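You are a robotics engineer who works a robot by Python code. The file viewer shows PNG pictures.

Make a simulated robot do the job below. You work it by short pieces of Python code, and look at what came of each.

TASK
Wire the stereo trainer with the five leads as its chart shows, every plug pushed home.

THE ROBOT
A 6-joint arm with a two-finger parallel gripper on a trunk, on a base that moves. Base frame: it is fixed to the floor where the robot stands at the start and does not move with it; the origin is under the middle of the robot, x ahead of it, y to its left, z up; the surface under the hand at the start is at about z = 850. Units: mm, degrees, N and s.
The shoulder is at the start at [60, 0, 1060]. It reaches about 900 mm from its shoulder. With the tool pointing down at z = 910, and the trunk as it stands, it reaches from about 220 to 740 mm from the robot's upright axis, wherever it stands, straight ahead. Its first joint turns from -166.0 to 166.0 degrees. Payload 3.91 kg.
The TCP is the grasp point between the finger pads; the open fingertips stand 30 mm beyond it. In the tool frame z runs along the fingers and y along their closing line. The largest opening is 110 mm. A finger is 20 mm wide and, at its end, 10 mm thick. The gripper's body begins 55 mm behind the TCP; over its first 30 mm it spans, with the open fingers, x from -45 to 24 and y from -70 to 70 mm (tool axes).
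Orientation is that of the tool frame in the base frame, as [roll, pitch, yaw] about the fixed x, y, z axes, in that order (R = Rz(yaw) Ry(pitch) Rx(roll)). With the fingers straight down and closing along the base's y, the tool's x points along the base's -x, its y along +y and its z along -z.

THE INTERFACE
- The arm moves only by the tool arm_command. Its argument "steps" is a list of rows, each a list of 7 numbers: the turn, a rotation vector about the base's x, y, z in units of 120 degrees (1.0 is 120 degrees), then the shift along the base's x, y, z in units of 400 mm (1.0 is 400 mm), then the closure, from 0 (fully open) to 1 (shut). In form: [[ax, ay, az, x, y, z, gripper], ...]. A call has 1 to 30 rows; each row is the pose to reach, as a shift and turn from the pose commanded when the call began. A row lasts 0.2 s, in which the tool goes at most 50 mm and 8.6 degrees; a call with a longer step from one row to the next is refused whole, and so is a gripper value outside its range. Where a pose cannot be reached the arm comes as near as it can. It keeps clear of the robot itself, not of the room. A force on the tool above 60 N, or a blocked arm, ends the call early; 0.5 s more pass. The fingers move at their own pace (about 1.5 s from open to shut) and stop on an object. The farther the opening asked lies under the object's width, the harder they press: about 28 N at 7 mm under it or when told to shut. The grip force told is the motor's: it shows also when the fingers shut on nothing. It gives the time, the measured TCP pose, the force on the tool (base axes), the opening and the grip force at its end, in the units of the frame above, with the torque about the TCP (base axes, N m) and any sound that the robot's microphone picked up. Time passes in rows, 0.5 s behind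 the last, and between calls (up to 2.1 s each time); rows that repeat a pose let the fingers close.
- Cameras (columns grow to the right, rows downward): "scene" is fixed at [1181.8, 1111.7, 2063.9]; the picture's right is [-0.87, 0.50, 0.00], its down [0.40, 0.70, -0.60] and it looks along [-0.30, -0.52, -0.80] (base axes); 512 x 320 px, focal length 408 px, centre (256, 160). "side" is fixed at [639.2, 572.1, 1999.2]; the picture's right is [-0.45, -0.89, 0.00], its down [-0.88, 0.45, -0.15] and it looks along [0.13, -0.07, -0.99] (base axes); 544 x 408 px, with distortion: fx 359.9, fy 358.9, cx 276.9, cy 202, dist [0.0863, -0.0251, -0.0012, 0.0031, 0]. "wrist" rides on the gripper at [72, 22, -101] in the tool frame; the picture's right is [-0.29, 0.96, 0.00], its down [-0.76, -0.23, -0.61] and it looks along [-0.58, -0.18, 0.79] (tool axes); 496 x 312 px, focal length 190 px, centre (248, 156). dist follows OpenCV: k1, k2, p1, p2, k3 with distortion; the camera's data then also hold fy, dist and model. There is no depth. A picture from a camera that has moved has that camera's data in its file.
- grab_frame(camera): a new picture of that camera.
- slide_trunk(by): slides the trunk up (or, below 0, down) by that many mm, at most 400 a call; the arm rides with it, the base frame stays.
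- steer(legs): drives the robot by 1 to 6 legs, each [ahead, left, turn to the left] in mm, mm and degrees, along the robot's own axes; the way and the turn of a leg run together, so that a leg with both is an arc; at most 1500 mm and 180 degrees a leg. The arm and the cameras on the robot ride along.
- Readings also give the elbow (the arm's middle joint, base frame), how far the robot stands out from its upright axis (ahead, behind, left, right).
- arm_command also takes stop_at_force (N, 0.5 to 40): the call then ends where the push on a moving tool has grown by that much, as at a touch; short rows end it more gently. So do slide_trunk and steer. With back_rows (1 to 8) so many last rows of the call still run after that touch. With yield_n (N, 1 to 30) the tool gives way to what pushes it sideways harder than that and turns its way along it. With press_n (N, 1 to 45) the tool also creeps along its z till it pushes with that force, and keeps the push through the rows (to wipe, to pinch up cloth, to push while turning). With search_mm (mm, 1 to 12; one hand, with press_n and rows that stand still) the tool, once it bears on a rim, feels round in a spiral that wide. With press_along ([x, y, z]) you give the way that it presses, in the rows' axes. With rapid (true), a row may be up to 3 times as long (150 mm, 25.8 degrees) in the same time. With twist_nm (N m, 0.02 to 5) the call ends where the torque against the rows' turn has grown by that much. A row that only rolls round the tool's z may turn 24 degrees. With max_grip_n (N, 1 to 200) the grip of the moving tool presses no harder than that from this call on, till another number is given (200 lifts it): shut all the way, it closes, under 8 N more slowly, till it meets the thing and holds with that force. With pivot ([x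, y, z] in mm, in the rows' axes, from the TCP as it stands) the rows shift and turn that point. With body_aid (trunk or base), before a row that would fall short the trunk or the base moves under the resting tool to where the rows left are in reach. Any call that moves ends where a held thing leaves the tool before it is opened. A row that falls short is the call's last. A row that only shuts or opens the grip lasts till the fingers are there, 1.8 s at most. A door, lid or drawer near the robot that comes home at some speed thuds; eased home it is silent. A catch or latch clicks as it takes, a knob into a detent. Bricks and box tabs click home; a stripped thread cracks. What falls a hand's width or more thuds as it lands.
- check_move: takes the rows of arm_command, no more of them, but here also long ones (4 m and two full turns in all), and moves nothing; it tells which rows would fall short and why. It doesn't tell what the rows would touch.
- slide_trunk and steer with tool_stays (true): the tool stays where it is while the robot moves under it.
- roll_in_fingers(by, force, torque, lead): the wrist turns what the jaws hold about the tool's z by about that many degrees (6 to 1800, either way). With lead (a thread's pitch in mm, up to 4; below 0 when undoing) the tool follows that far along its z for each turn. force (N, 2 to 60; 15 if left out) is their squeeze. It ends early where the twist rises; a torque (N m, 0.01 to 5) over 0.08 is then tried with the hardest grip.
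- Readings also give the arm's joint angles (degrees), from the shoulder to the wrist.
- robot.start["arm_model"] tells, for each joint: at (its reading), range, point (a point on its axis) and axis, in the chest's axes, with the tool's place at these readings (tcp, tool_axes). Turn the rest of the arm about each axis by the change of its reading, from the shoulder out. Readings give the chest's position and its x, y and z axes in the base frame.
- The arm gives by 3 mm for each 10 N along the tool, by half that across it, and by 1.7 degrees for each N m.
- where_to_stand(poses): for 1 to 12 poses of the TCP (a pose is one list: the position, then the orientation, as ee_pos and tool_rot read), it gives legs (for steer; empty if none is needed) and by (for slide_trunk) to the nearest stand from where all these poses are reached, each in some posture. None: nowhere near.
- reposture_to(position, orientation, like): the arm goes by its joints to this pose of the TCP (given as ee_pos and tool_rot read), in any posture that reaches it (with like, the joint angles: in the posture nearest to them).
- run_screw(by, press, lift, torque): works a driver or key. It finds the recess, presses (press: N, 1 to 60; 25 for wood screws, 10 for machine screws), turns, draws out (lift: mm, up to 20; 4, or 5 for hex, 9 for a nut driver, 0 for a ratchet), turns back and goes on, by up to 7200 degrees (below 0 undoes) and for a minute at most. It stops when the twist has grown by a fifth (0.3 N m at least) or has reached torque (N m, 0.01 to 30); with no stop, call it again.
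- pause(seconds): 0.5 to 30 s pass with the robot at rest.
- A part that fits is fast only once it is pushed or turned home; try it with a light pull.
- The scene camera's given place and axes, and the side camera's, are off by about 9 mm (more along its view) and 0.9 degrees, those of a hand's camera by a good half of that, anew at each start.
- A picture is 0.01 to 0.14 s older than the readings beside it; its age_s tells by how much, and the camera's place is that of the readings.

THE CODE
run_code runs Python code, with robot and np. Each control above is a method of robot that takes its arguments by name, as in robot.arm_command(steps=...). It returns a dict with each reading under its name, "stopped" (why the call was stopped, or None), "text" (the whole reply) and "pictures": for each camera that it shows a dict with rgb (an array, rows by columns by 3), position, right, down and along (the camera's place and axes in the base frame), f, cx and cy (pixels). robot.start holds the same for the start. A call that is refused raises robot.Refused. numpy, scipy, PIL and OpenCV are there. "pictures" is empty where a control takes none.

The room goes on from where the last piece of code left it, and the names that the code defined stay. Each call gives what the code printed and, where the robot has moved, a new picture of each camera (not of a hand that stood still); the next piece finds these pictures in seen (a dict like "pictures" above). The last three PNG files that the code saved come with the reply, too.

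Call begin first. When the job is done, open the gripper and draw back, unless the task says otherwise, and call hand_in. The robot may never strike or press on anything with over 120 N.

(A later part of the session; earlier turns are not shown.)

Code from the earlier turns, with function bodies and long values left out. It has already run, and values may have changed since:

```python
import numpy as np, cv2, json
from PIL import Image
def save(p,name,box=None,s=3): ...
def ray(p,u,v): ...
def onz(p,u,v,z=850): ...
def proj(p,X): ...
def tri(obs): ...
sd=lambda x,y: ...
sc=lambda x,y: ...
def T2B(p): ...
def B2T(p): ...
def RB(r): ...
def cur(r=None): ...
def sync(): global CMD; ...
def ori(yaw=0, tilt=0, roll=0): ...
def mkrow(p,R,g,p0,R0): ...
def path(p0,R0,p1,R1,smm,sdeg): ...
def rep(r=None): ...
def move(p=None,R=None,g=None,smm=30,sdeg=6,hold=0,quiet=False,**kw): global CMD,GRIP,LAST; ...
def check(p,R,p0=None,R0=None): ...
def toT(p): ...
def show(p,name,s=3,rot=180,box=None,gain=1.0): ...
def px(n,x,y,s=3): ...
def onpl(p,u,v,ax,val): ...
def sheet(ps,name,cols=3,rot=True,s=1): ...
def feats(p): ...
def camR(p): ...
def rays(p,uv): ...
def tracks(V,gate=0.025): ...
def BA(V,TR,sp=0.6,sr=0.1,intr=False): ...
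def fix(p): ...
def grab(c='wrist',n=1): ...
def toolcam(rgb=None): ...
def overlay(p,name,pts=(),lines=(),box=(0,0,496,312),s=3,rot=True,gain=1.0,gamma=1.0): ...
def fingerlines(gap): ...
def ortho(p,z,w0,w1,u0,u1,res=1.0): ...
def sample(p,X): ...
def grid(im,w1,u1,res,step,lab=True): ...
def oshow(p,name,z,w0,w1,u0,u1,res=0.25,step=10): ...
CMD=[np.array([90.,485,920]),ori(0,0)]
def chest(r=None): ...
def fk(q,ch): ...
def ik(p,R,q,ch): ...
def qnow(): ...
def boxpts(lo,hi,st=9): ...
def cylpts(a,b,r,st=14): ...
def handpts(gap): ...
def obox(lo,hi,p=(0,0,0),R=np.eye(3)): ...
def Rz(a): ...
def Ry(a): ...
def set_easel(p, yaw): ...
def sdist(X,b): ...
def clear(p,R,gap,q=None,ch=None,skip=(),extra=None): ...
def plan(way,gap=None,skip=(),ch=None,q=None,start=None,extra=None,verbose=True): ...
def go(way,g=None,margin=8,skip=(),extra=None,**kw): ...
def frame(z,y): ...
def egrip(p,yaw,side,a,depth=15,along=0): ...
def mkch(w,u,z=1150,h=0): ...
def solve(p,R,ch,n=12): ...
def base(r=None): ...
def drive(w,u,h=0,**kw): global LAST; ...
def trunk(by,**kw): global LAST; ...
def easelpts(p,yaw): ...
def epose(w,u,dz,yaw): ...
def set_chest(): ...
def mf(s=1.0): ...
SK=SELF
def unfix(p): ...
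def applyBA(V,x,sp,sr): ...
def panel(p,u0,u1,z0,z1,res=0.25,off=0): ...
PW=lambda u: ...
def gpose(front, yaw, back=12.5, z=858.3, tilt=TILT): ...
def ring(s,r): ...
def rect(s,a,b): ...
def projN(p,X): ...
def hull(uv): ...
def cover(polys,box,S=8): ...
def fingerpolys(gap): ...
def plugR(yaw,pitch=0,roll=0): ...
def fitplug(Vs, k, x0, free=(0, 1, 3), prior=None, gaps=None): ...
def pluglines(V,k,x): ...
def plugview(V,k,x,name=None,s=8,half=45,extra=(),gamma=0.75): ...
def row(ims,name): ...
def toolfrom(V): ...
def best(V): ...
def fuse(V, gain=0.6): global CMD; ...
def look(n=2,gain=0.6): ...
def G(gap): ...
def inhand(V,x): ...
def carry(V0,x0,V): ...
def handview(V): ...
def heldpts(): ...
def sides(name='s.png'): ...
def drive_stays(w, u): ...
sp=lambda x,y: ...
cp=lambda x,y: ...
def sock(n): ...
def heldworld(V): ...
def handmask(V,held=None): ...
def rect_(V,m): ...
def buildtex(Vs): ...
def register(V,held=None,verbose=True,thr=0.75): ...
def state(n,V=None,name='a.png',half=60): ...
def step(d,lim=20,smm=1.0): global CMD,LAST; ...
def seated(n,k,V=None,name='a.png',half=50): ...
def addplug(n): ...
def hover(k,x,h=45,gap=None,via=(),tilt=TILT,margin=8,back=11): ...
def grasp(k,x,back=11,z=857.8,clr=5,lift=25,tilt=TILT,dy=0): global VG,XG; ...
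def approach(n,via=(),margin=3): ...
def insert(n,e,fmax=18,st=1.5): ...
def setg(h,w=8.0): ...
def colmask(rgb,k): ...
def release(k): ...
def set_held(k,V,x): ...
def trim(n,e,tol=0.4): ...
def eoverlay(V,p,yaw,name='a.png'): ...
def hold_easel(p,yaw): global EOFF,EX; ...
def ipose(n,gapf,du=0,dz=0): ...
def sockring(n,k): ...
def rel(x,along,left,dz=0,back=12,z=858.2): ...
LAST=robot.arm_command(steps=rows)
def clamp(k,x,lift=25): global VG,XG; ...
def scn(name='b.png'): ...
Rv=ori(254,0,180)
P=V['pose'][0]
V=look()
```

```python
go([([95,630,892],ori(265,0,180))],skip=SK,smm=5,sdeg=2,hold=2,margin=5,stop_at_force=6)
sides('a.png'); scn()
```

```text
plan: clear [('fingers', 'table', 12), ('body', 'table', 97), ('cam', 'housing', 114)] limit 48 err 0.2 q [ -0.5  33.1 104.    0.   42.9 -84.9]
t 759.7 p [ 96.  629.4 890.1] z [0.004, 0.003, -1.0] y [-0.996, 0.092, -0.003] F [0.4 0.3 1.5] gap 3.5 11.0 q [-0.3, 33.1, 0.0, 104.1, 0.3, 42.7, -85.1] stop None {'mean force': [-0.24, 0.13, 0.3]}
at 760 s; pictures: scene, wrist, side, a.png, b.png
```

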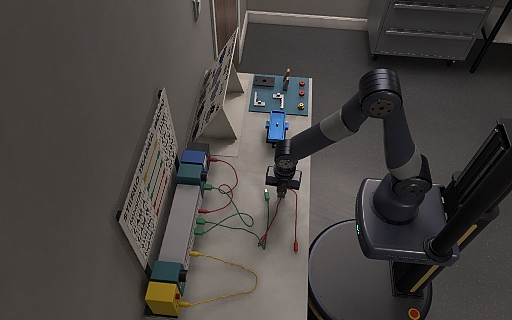

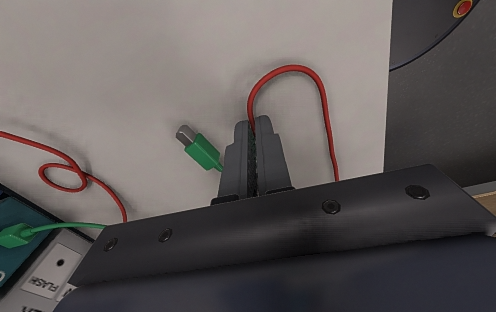

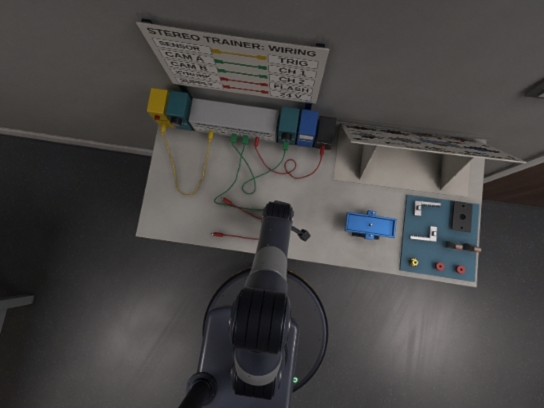

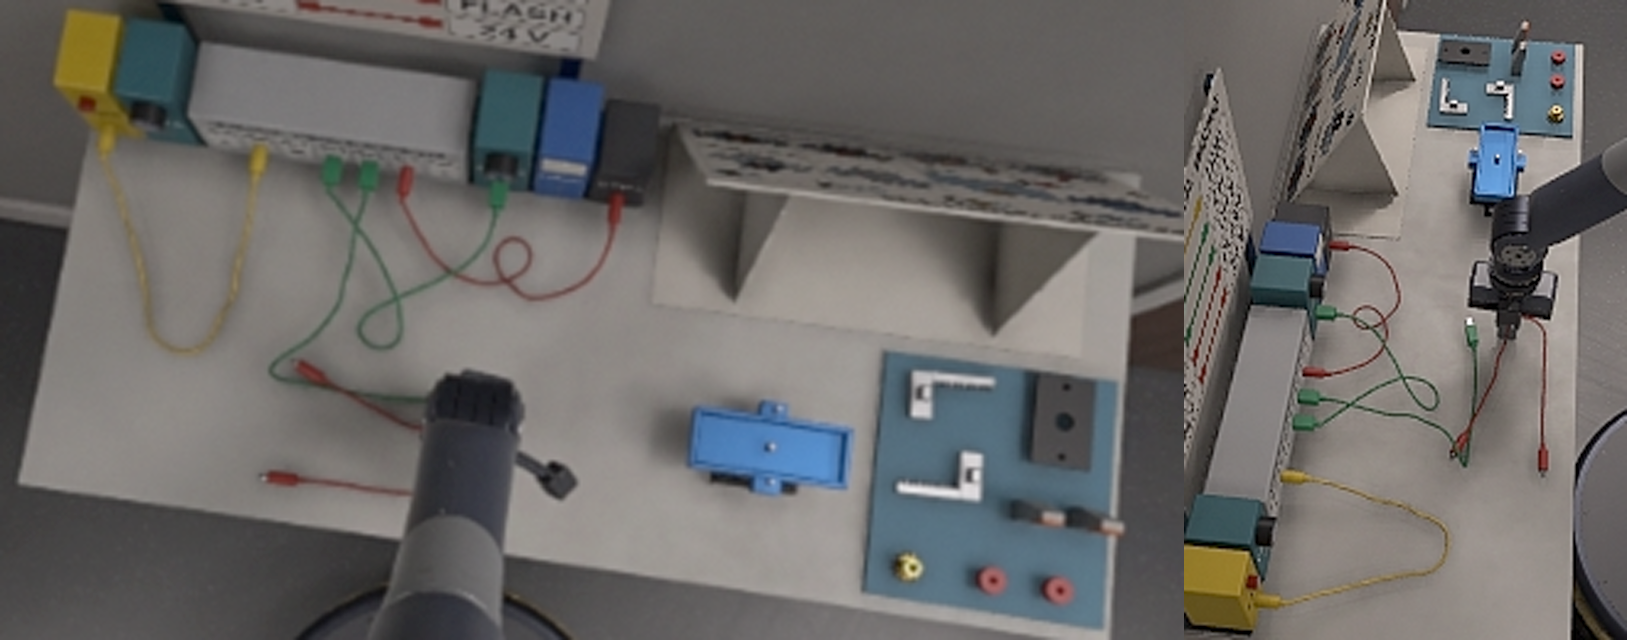

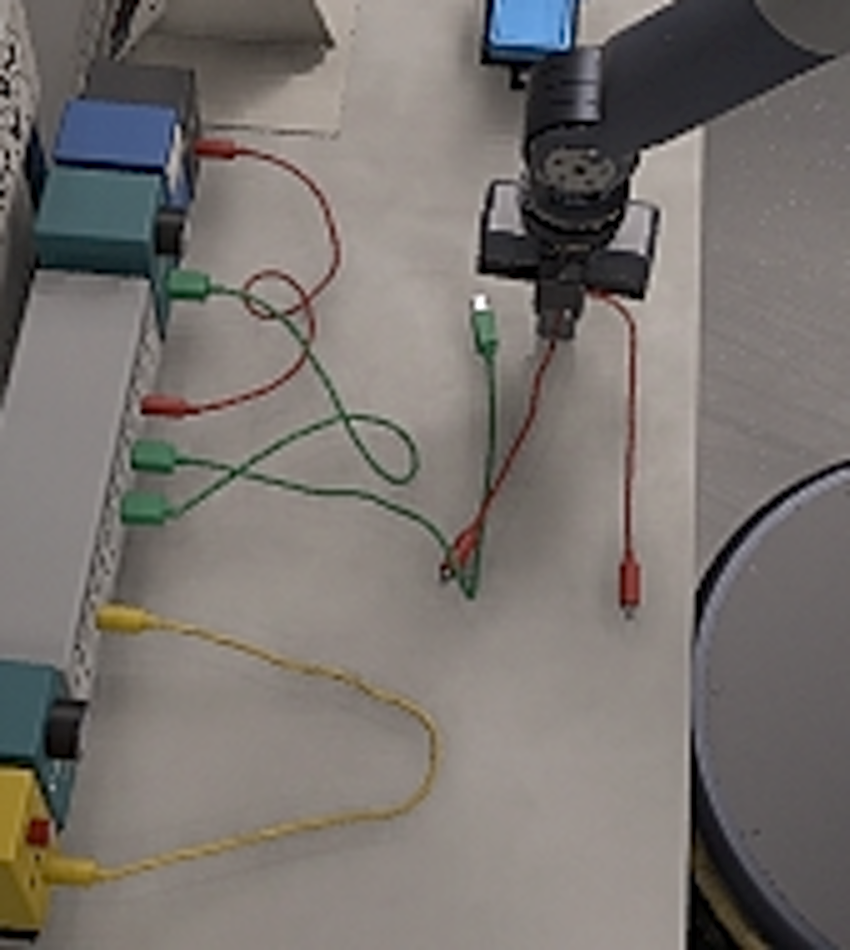

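```python
go([([85,610,960],ori(268,0,180)),([70,545,960],ori(275,0,180))],skip=SK,smm=7,sdeg=2,hold=2,margin=5)
sides('a.png'); scn()
```

```text
plan: clear [('fingers', 'table', 26), ('fingers', 'housing', 96), ('body', 'table', 111)] limit 48 err 0.3 q [  12.9   22.8  103.8   -0.    53.4 -108.3]
t 765.7 p [ 71.2 544.8 958.2] z [0.001, 0.007, -1.0] y [-0.997, -0.082, -0.002] F [ 0.3 -0.4 -0.1] gap 3.5 11.2 q [13.2, 23.0, 0.0, 103.7, 0.4, 53.3, -108.7] stop None {'mean force': [-0.06, -0.32, 0.02]}
at 766 s; pictures: scene, wrist, side, a.png, b.png
```

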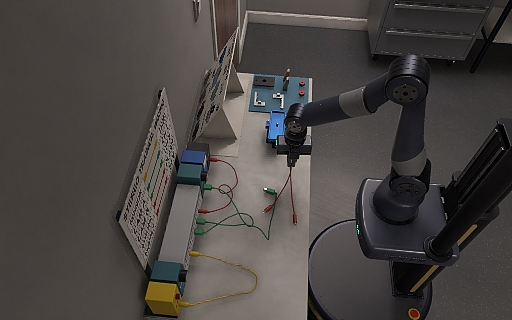

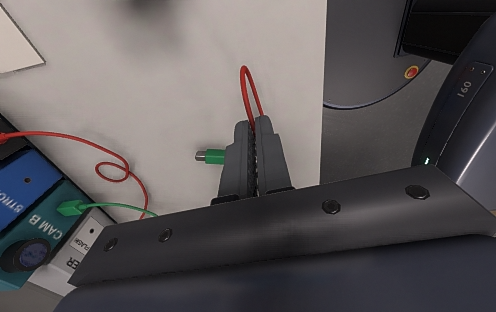

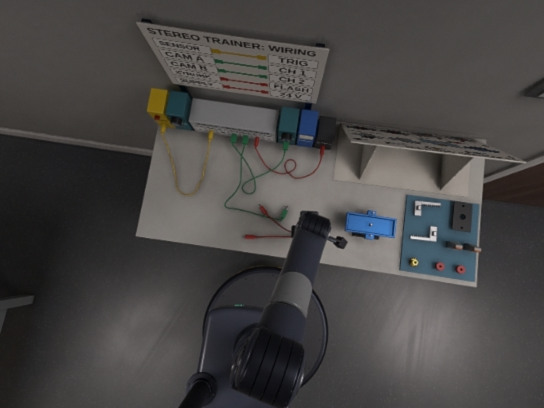

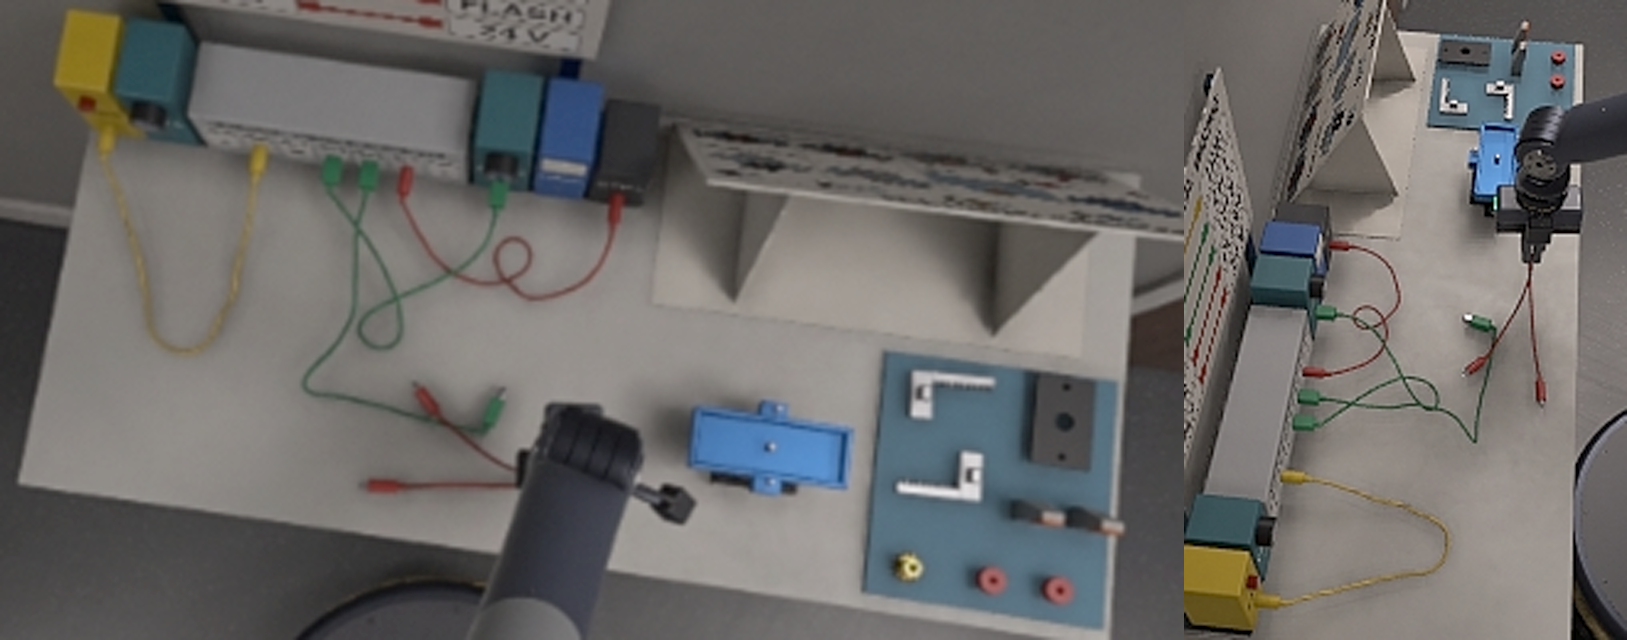

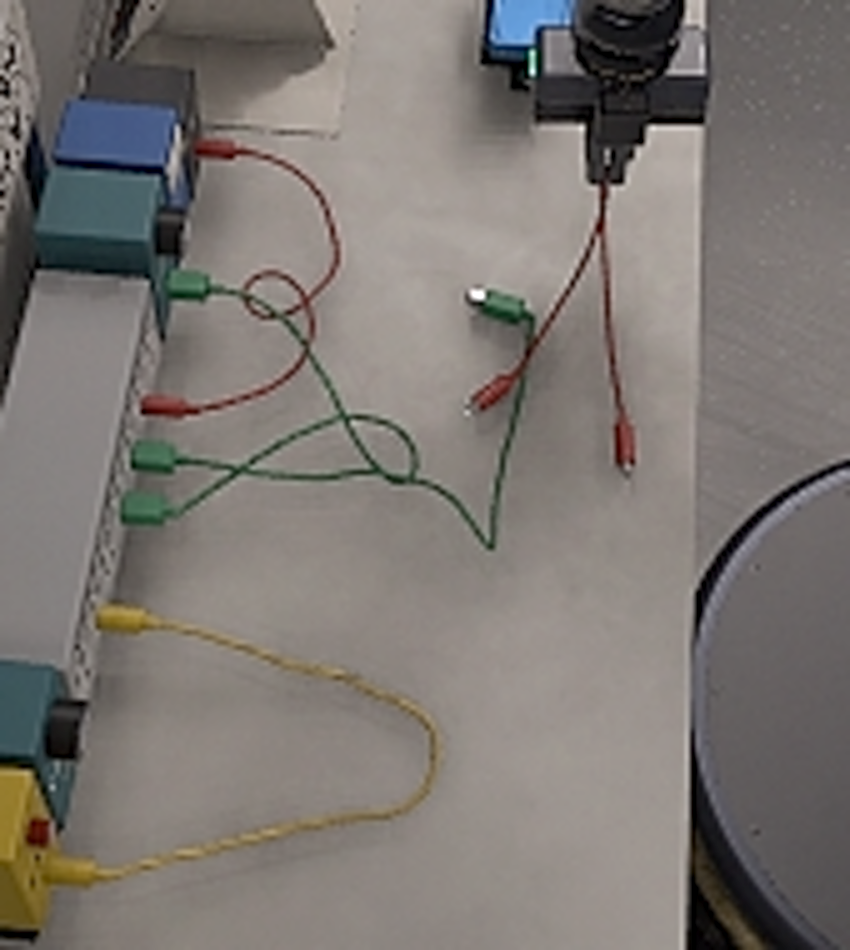

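```python
go([([95,600,1030],ori(275,0,180)),([100,625,1085],ori(275,0,180)),([90,625,1110],ori(275,0,180))],skip=SK,smm=7,sdeg=2,hold=6,margin=5)
sides('a.png'); scn()
```

```text
plan: clear [('fingers', 'table', 90), ('fingers', 'housing', 104), ('cam', 'housing', 126)] limit 35 err 0.3 q [  0.1  12.6  87.7  -0.   79.7 -95.5]
t 775.6 p [  92.6  626.  1110. ] z [0.001, 0.007, -1.0] y [-0.997, -0.082, -0.002] F [ 0.4  0.9 -0.8] gap 3.5 11.4 q [0.2, 12.7, 0.0, 87.5, 0.3, 79.7, -95.5] stop None {'mean force': [0.03, -0.17, 0.04]}
at 778 s; pictures: scene, wrist, side, a.png, b.png
```

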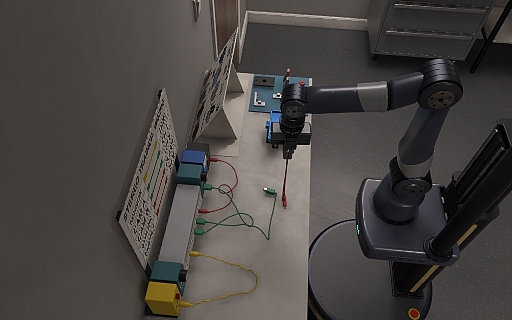

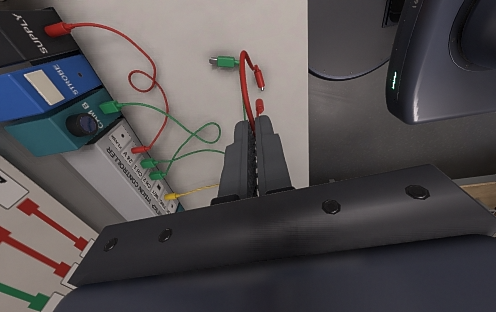

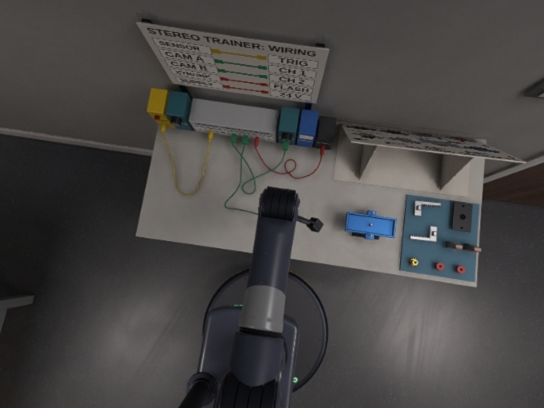

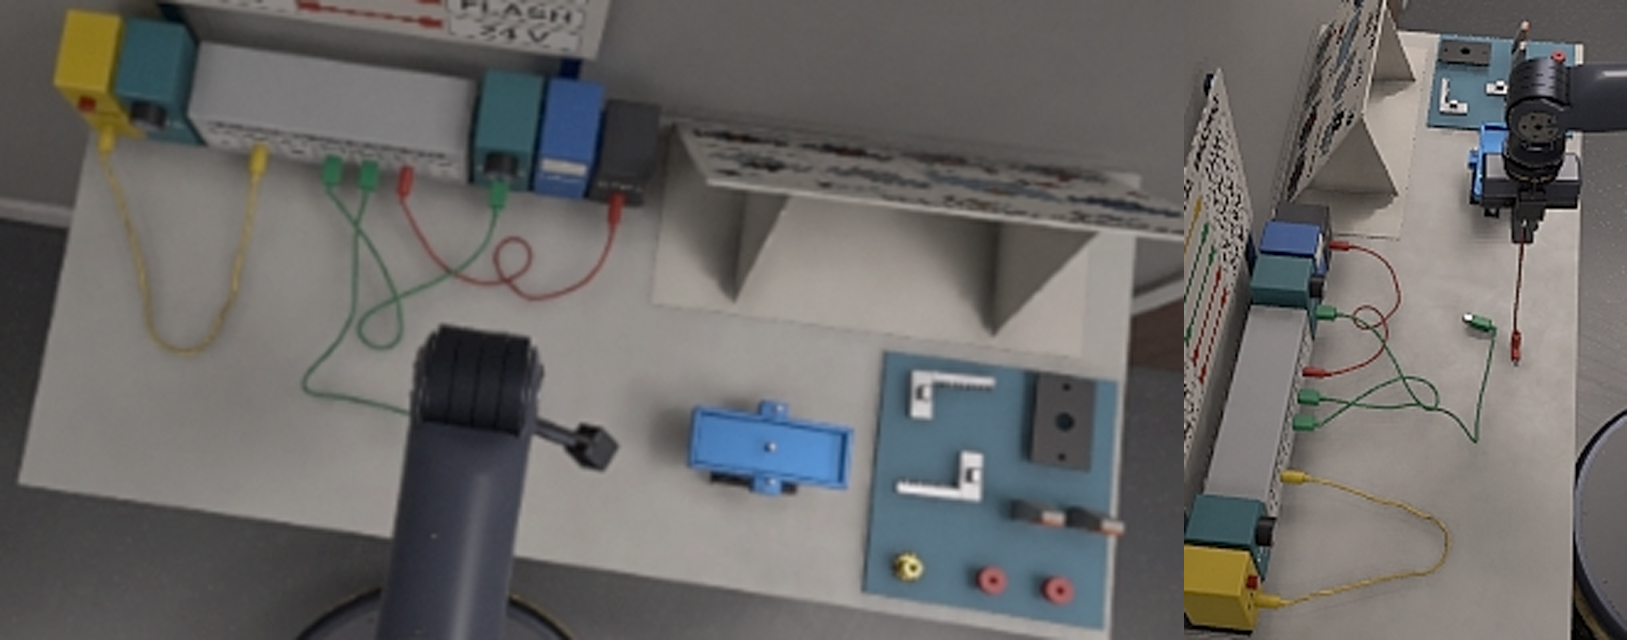

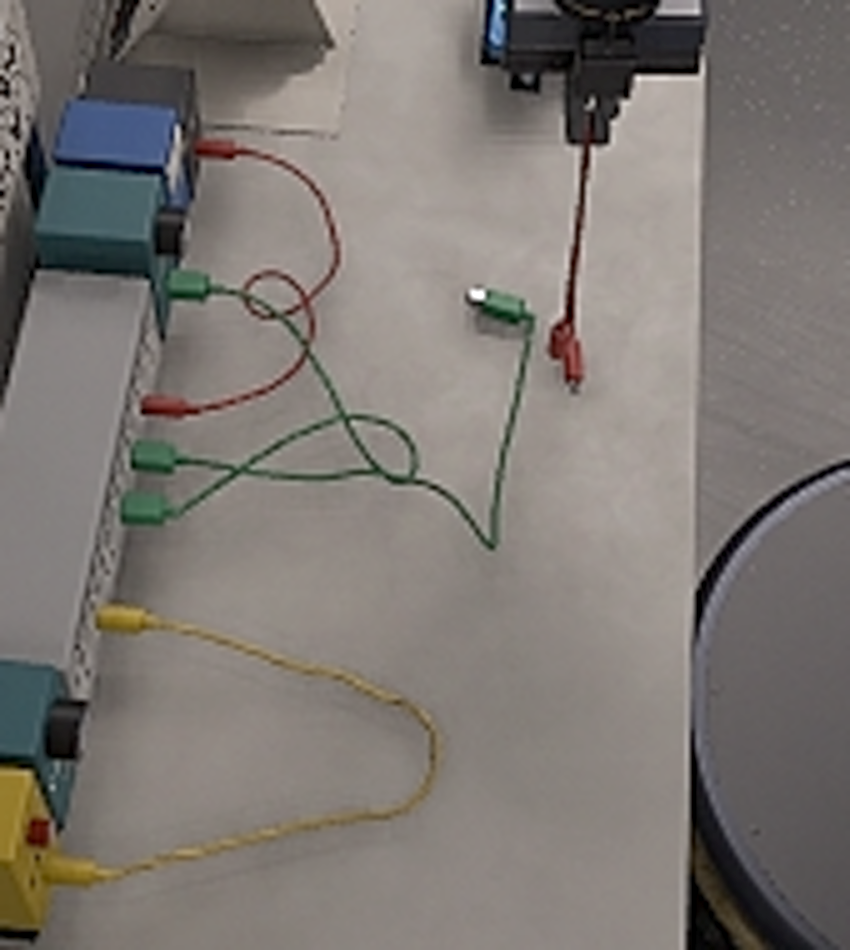

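```python
Ra=ori(265,0,180); Rb=ori(252,0,180)
w1=[([75,640,1185],Ra),([42,765,1185],Ra)]
w2=[([40,755,1150],Ra),([46,705,1105],Ra),([80,675,1075],Ra)]
w3=[([80,625,1005],Rb),([80,555,935],Rb),([78,505,900],Rb)]
plan(w1+w2+w3,skip=SK,verbose=2)
go(w1,skip=SK,smm=7,sdeg=2,hold=10,margin=5)
go(w2,skip=SK,smm=5,sdeg=2,hold=3,margin=5)
sides('a.png'); scn()
```

```text
q [ -2.2   8.4  79.4  -0.   92.2 -83.2]
   q [-23.    7.5  80.4  -0.   92.1 -62.4]
   q [-21.6   7.2  86.7  -0.   86.1 -63.8]
   q [-13.4   7.4  94.3  -0.   78.3 -72. ]
   q [ -7.6  13.3  93.2  -0.   73.6 -77.8]
   q [  0.2  18.2 100.6  -0.   61.3 -72.6]
   q [ 11.   26.7 103.8  -0.   49.4 -83.4]
   q [ 18.4  32.4 103.1  -0.   44.4 -90.8]
plan: clear [('fingers', 'table', 20), ('body', 'housing', 29), ('fingers', 'housing', 48)] limit 23 err 0.3 q [ 18.4  32.4 103.1  -0.   44.4 -90.8]
plan: clear [('body', 'eboard', 203), ('body', 'shoulder', 210), ('fingers', 'shoulder', 235)] limit 23 err 0.3 q [-23.    7.5  80.4  -0.   92.1 -62.4]
t 789.2 p [  42.2  765.4 1185.5] z [0.006, 0.003, -1.0] y [-0.996, 0.087, -0.005] F [1.2 0.1 0.1] gap 3.5 11.4 q [-22.8, 7.3, 0.0, 80.4, 0.1, 92.0, -62.6] stop None {'mean force': [0.1, -0.1, -0.22]}
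plan: clear [('body', 'shoulder', 178), ('fingers', 'table', 195), ('cam', 'shoulder', 218)] limit 25 err 0.3 q [ -7.5  13.3  93.1   0.   73.6 -77.9]
t 798.8 p [  81.7  675.3 1074.7] z [0.006, 0.003, -1.0] y [-0.996, 0.087, -0.005] F [-0.  -0.1 -0.5] gap 3.5 11.3 q [-7.5, 13.1, 0.0, 93.2, 0.2, 73.4, -78.0] stop None {'mean force': [0.19, 0.03, -0.65]}
at 801 s; pictures: scene, wrist, side, a.png, b.png
```

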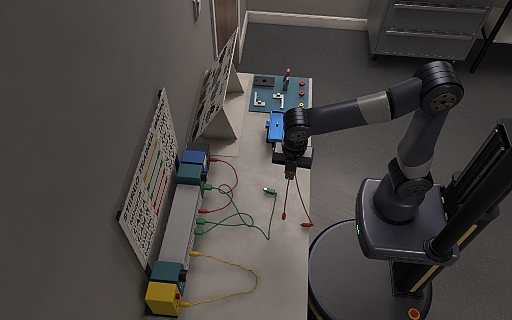

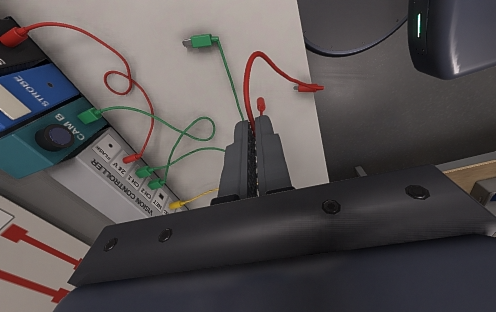

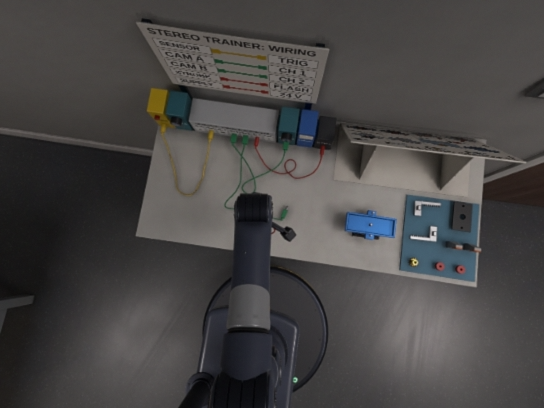

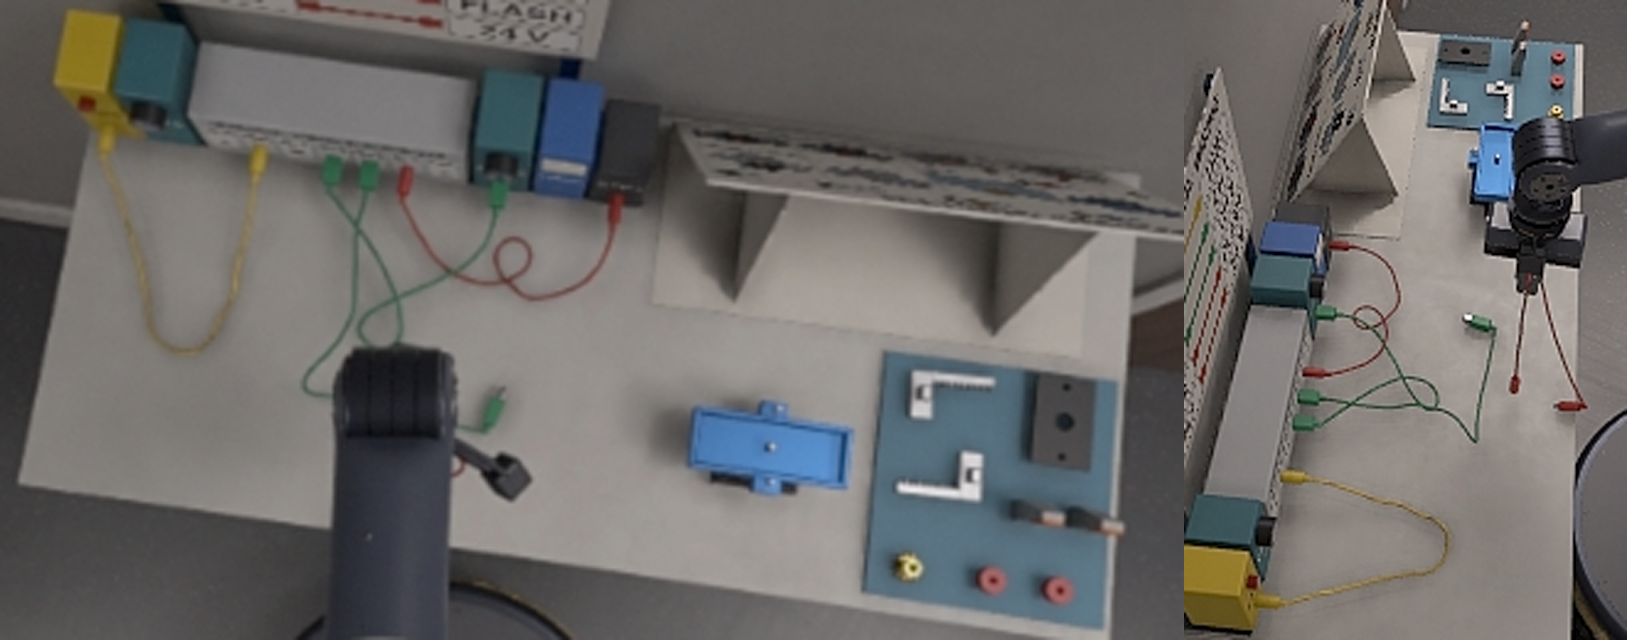

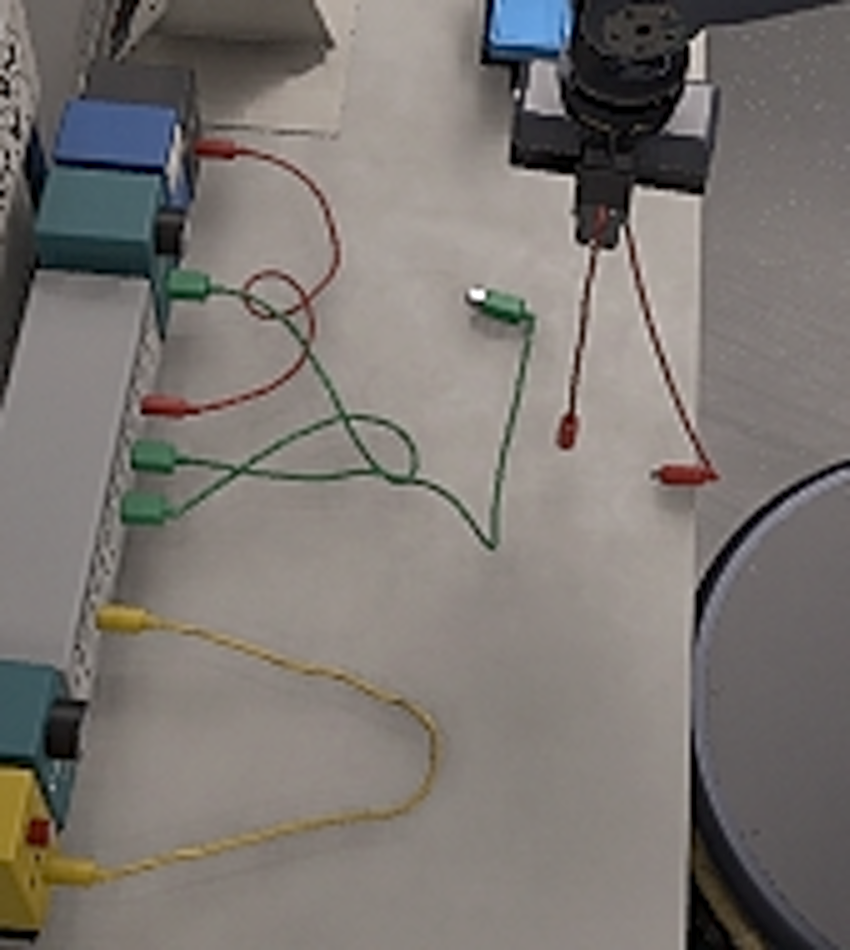

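```python
w1=[([85,700,1130],Ra),([80,730,1190],Ra),([78,840,1190],Ra)]
w2=[([78,835,1160],Ra),([78,785,1143],Ra),([80,735,1118],Ra),([86,680,1078],Ra)]
plan(w1+w2,skip=SK,verbose=2)
go(w1,skip=SK,smm=6,sdeg=2,hold=14,margin=5)
b0=scn('c.png')
go(w2,skip=SK,smm=5,sdeg=2,hold=3,margin=5)
sides('a.png'); scn()
```

```text
q [-11.3  12.1  84.7  -0.   83.2 -74.1]
   q [-15.9  11.3  75.4  -0.   93.3 -69.5]
   q [-30.6  17.8  67.6  -0.   94.5 -54.8]
   q [-30.   17.7  72.9  -0.   89.4 -55.4]
   q [-23.7  14.6  79.6  -0.   85.8 -61.7]
   q [-16.6  13.   85.7  -0.   81.2 -68.8]
   q [ -8.3  14.1  91.6  -0.   74.3 -77.2]
plan: clear [('fingers', 'table', 198), ('body', 'shoulder', 210), ('body', 'eboard', 229)] limit 20 err 0.3 q [ -8.3  14.1  91.6  -0.   74.3 -77.2]
plan: clear [('fingers', 'table', 206), ('body', 'shoulder', 210), ('body', 'eboard', 232)] limit 20 err 0.3 q [-30.6  17.8  67.6  -0.   94.5 -54.8]
t 822.7 p [  78.6  842.4 1189.4] z [0.006, 0.003, -1.0] y [-0.996, 0.087, -0.005] F [ 0.8  0.1 -0.1] gap 3.5 10.9 q [-30.5, 17.7, 0.0, 67.6, 0.1, 94.3, -54.9] stop None {'mean force': [-0.07, -0.12, -0.5]}
plan: clear [('fingers', 'table', 198), ('body', 'shoulder', 213), ('body', 'eboard', 229)] limit 22 err 0.3 q [ -8.2  14.1  91.7   0.   74.3 -77.2]
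t 837.0 p [  88.   680.3 1078.7] z [0.006, 0.003, -1.0] y [-0.996, 0.087, -0.005] F [-0.6  0.5  0. ] gap 3.5 11.0 q [-7.9, 14.0, 0.0, 91.6, 0.2, 74.2, -77.5] stop None {'mean force': [-0.14, -0.02, -0.1]}
at 838 s; pictures: scene, wrist, side, c.png, a.png, b.png
```

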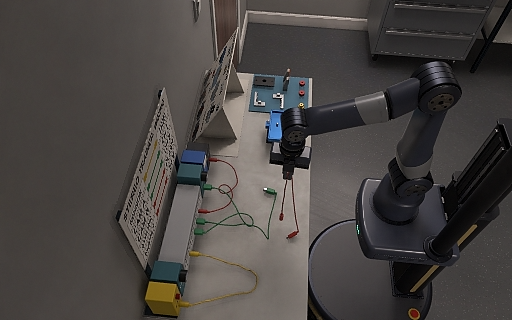

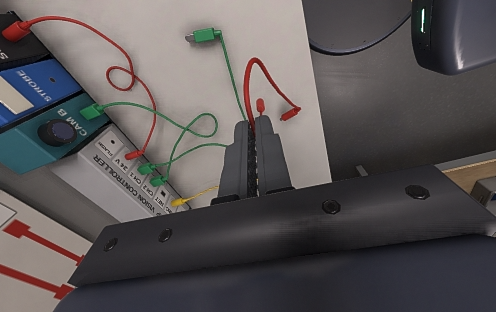

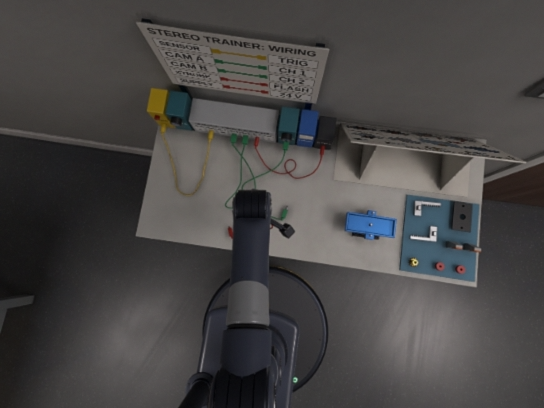

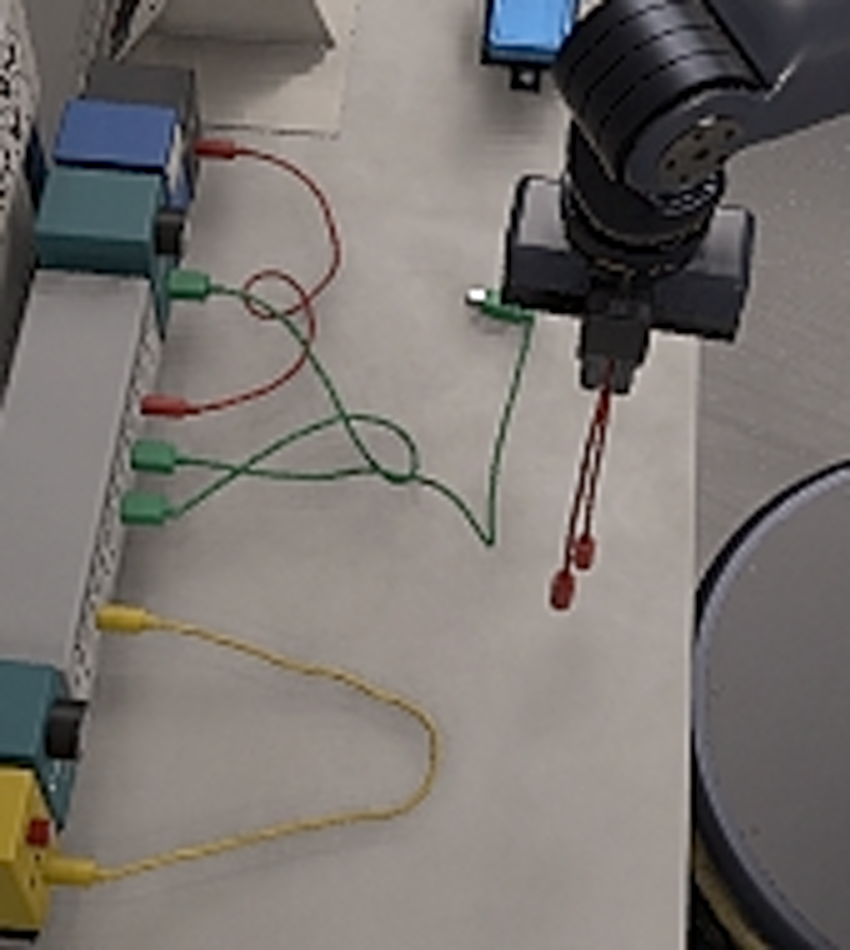

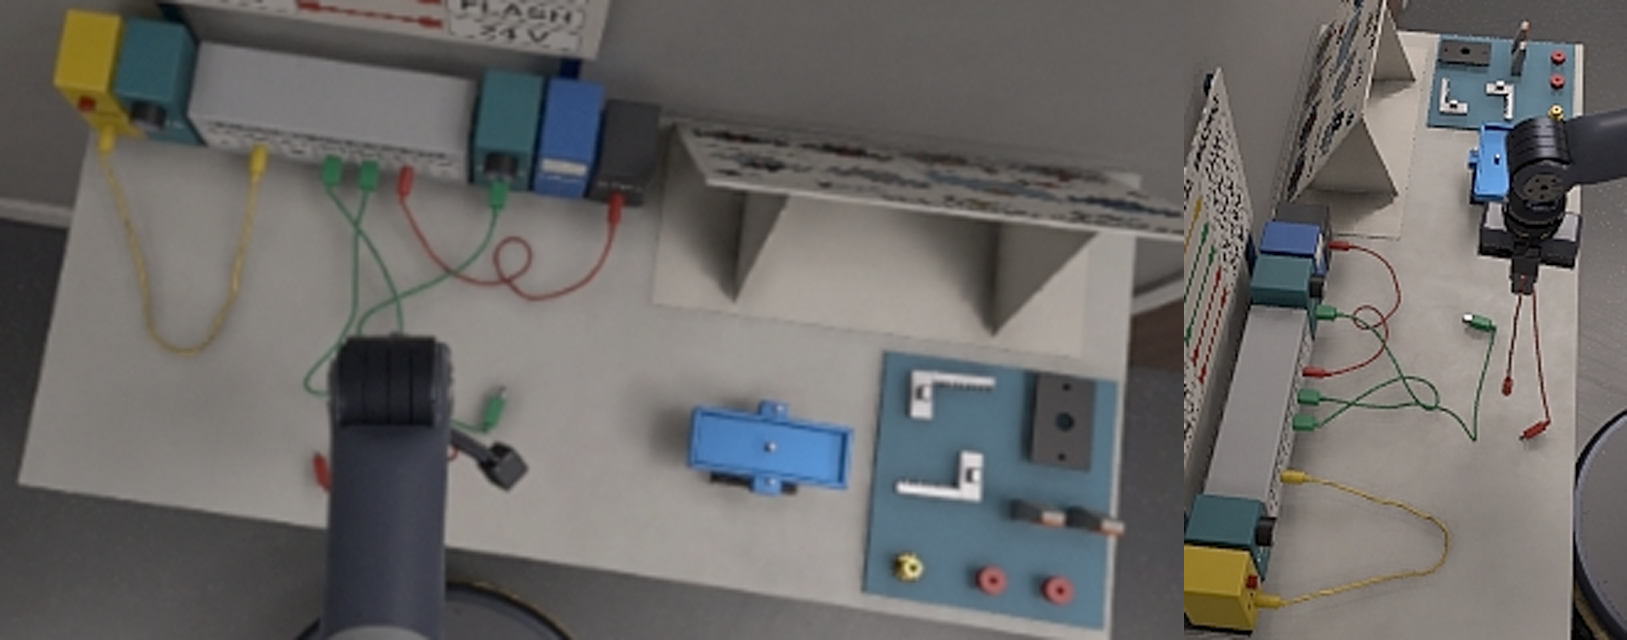

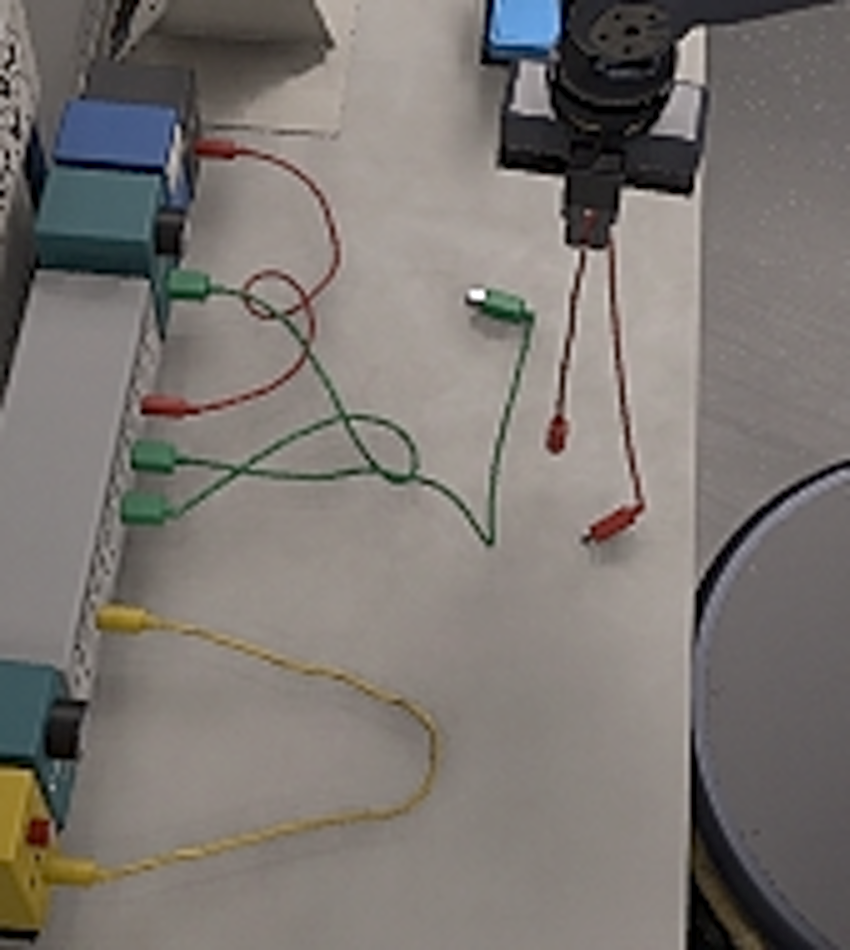

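```python
w3=[([86,672,1066],Ra),([86,625,1040],Rb),([84,570,995],Rb),([82,530,940],Rb),([80,508,897],Rb)]
go(w3,skip=SK,smm=5,sdeg=2,hold=3,margin=5)
sides('a.png'); scn()
```

```text
plan: clear [('fingers', 'table', 17), ('body', 'housing', 29), ('fingers', 'housing', 51)] limit 43 err 0.3 q [ 17.9  32.9 103.   -0.   44.  -90.3]
t 853.1 p [ 82.3 508.  897.9] z [-0.003, 0.003, -1.0] y [-0.95, 0.312, 0.003] F [ 0.7  0.2 -0.3] gap 3.5 11.0 q [18.1, 32.9, 0.0, 102.6, 0.2, 44.5, -90.5] stop None {'mean force': [0.14, -0.12, -0.34]}
at 853 s; pictures: scene, wrist, side, a.png, b.png
```

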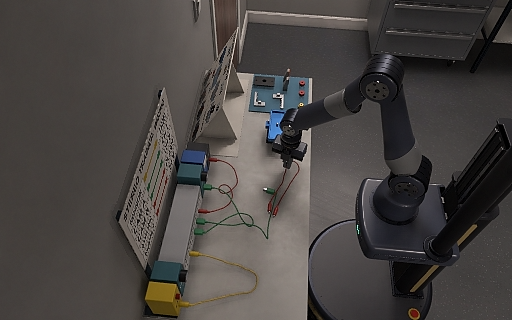

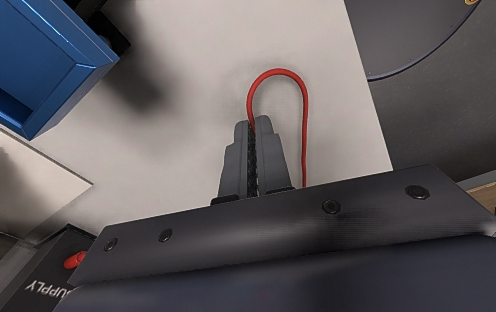

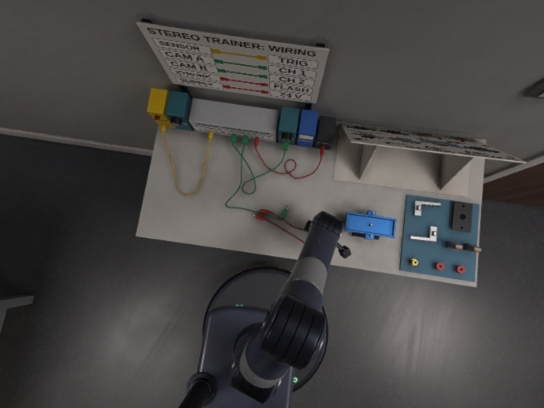

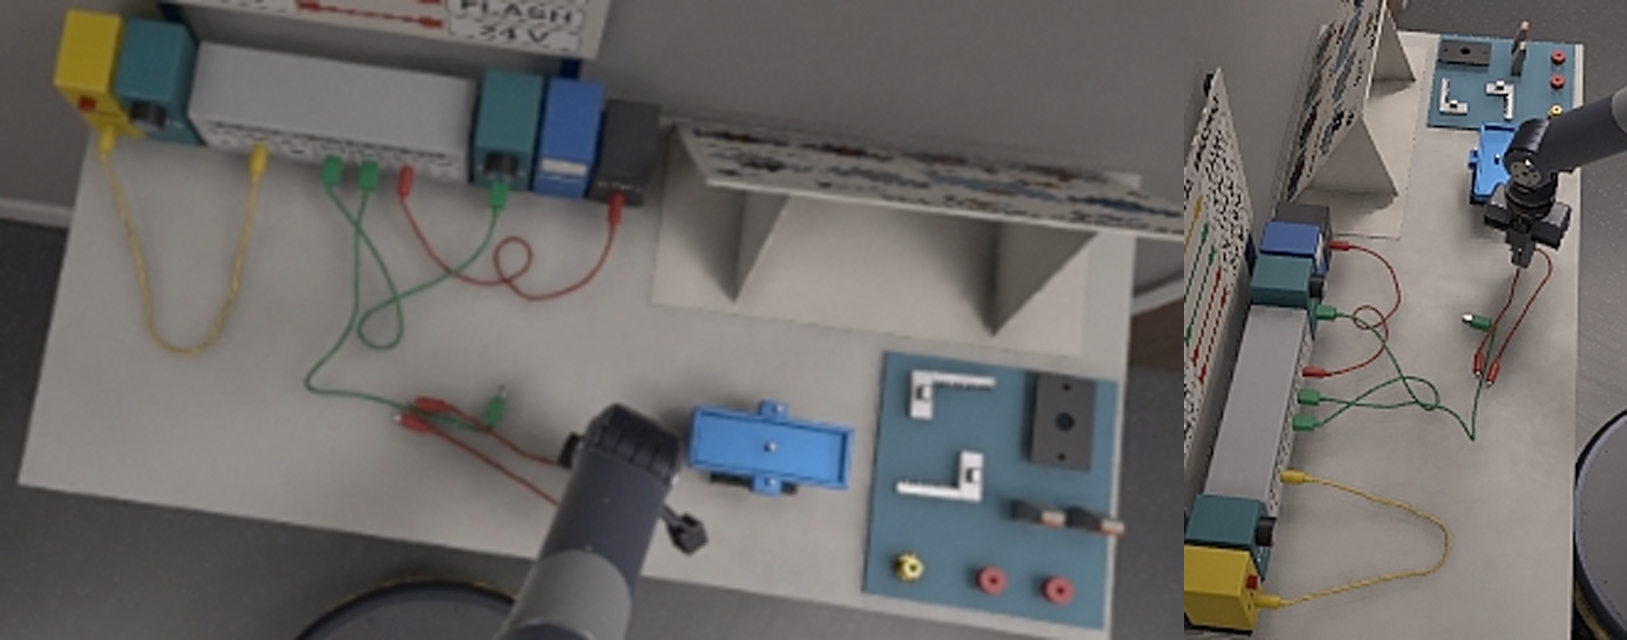

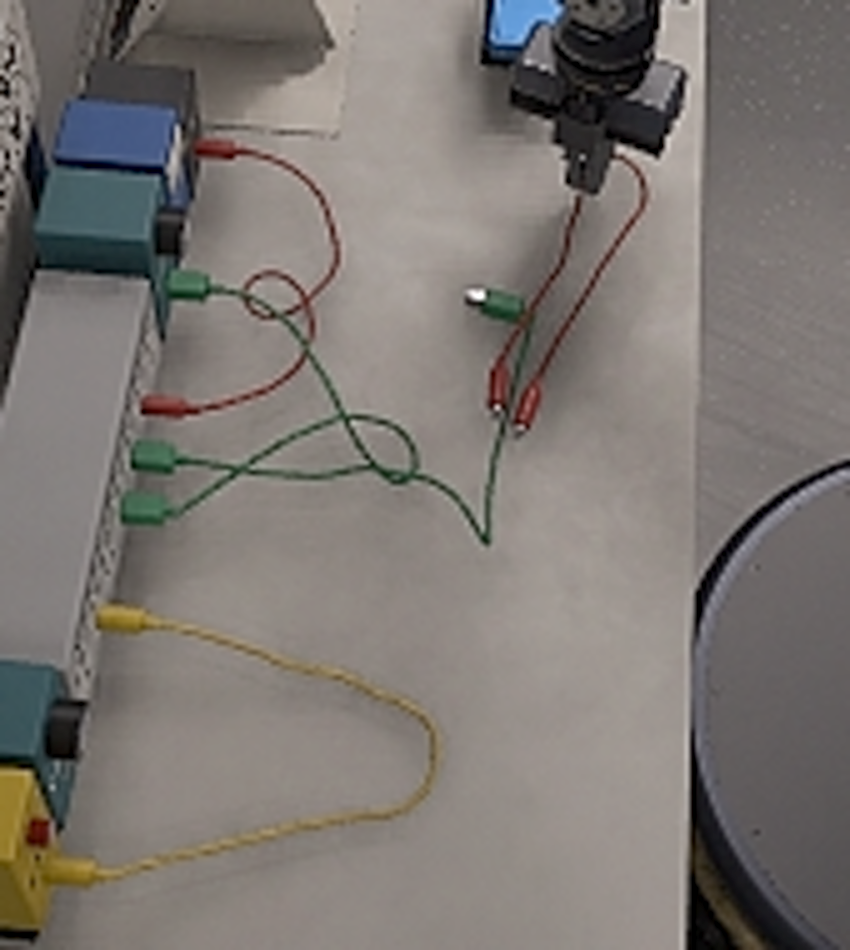

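```python
w0=[([95,570,1000],Rb),([105,640,1080],Ra),([95,670,1190],Ra)]
w1=[([72,1010,1190],Ra)]
w2=[([72,1008,1160],Ra),([74,958,1143],Ra),([80,915,1112],Ra),([86,885,1078],Ra)]
plan(w0+w1+w2,skip=SK,verbose=2)
go(w0,skip=SK,smm=7,sdeg=2,hold=3,margin=5)
b0=scn('c.png')
go(w1,skip=SK,smm=8,sdeg=2,hold=14,margin=5)
go(w2,skip=SK,smm=5,sdeg=2,hold=3,margin=5)
sides('a.png'); scn()
```

```text
q [  8.3  21.3  97.4  -0.   61.3 -80.7]
   q [ -2.1  16.3  88.6  -0.   75.1 -83.3]
   q [ -6.7  11.8  74.8  -0.   93.4 -78.7]
   q [-47.3  35.6  42.6  -0.  101.7 -38.1]
   q [-47.2  34.9  48.8  -0.   96.3 -38.2]
   q [-43.   29.1  60.4  -0.   90.5 -42.4]
   q [-38.6  26.1  70.   -0.   83.9 -46.8]
   q [-35.1  25.4  76.9  -0.   77.7 -50.3]
plan: clear [('fingers', 'table', 28), ('body', 'housing', 42), ('fingers', 'housing', 58)] limit 13 err 0.3 q [-35.1  25.4  76.9  -0.   77.7 -50.3]
plan: clear [('fingers', 'table', 28), ('body', 'housing', 42), ('fingers', 'housing', 58)] limit 22 err 0.3 q [ -6.7  11.8  74.8  -0.   93.4 -78.7]
t 865.7 p [  96.   670.9 1189.9] z [0.005, 0.001, -1.0] y [-0.996, 0.085, -0.005] F [ 0.4  0.4 -0.2] gap 3.5 11.8 q [-6.5, 11.6, 0.0, 74.9, 0.0, 93.1, -79.0] stop None {'mean force': [-0.24, -0.12, -0.13]}
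plan: clear [('body', 'shoulder', 251), ('body', 'eboard', 262), ('upper', 'table', 270)] limit 13 err 0.3 q [-47.2  35.6  42.7  -0.  101.7 -38.2]
t 880.1 p [  74.  1009.5 1189.8] z [0.005, -0.0, -1.0] y [-0.996, 0.085, -0.005] F [-0.3 -0.7  0.1] gap 3.5 11.5 q [-47.1, 35.2, 0.0, 43.2, -0.2, 101.4, -38.4] stop None {'mean force': [-0.06, 0.21, -0.26]}
plan: clear [('fingers', 'table', 198), ('body', 'lensA', 248), ('body', 'left', 256)] limit 15 err 0.3 q [-35.   25.3  77.    0.   77.7 -50.5]
t 892.2 p [  86.7  885.6 1078. ] z [0.005, -0.0, -1.0] y [-0.996, 0.085, -0.005] F [0.1 0.8 0.1] gap 3.5 11.2 q [-34.8, 25.2, 0.0, 77.1, -0.1, 77.4, -50.6] stop None {'mean force': [0.22, -0.07, -0.59]}
at 895 s; pictures: scene, wrist, side, c.png, a.png, b.png
```

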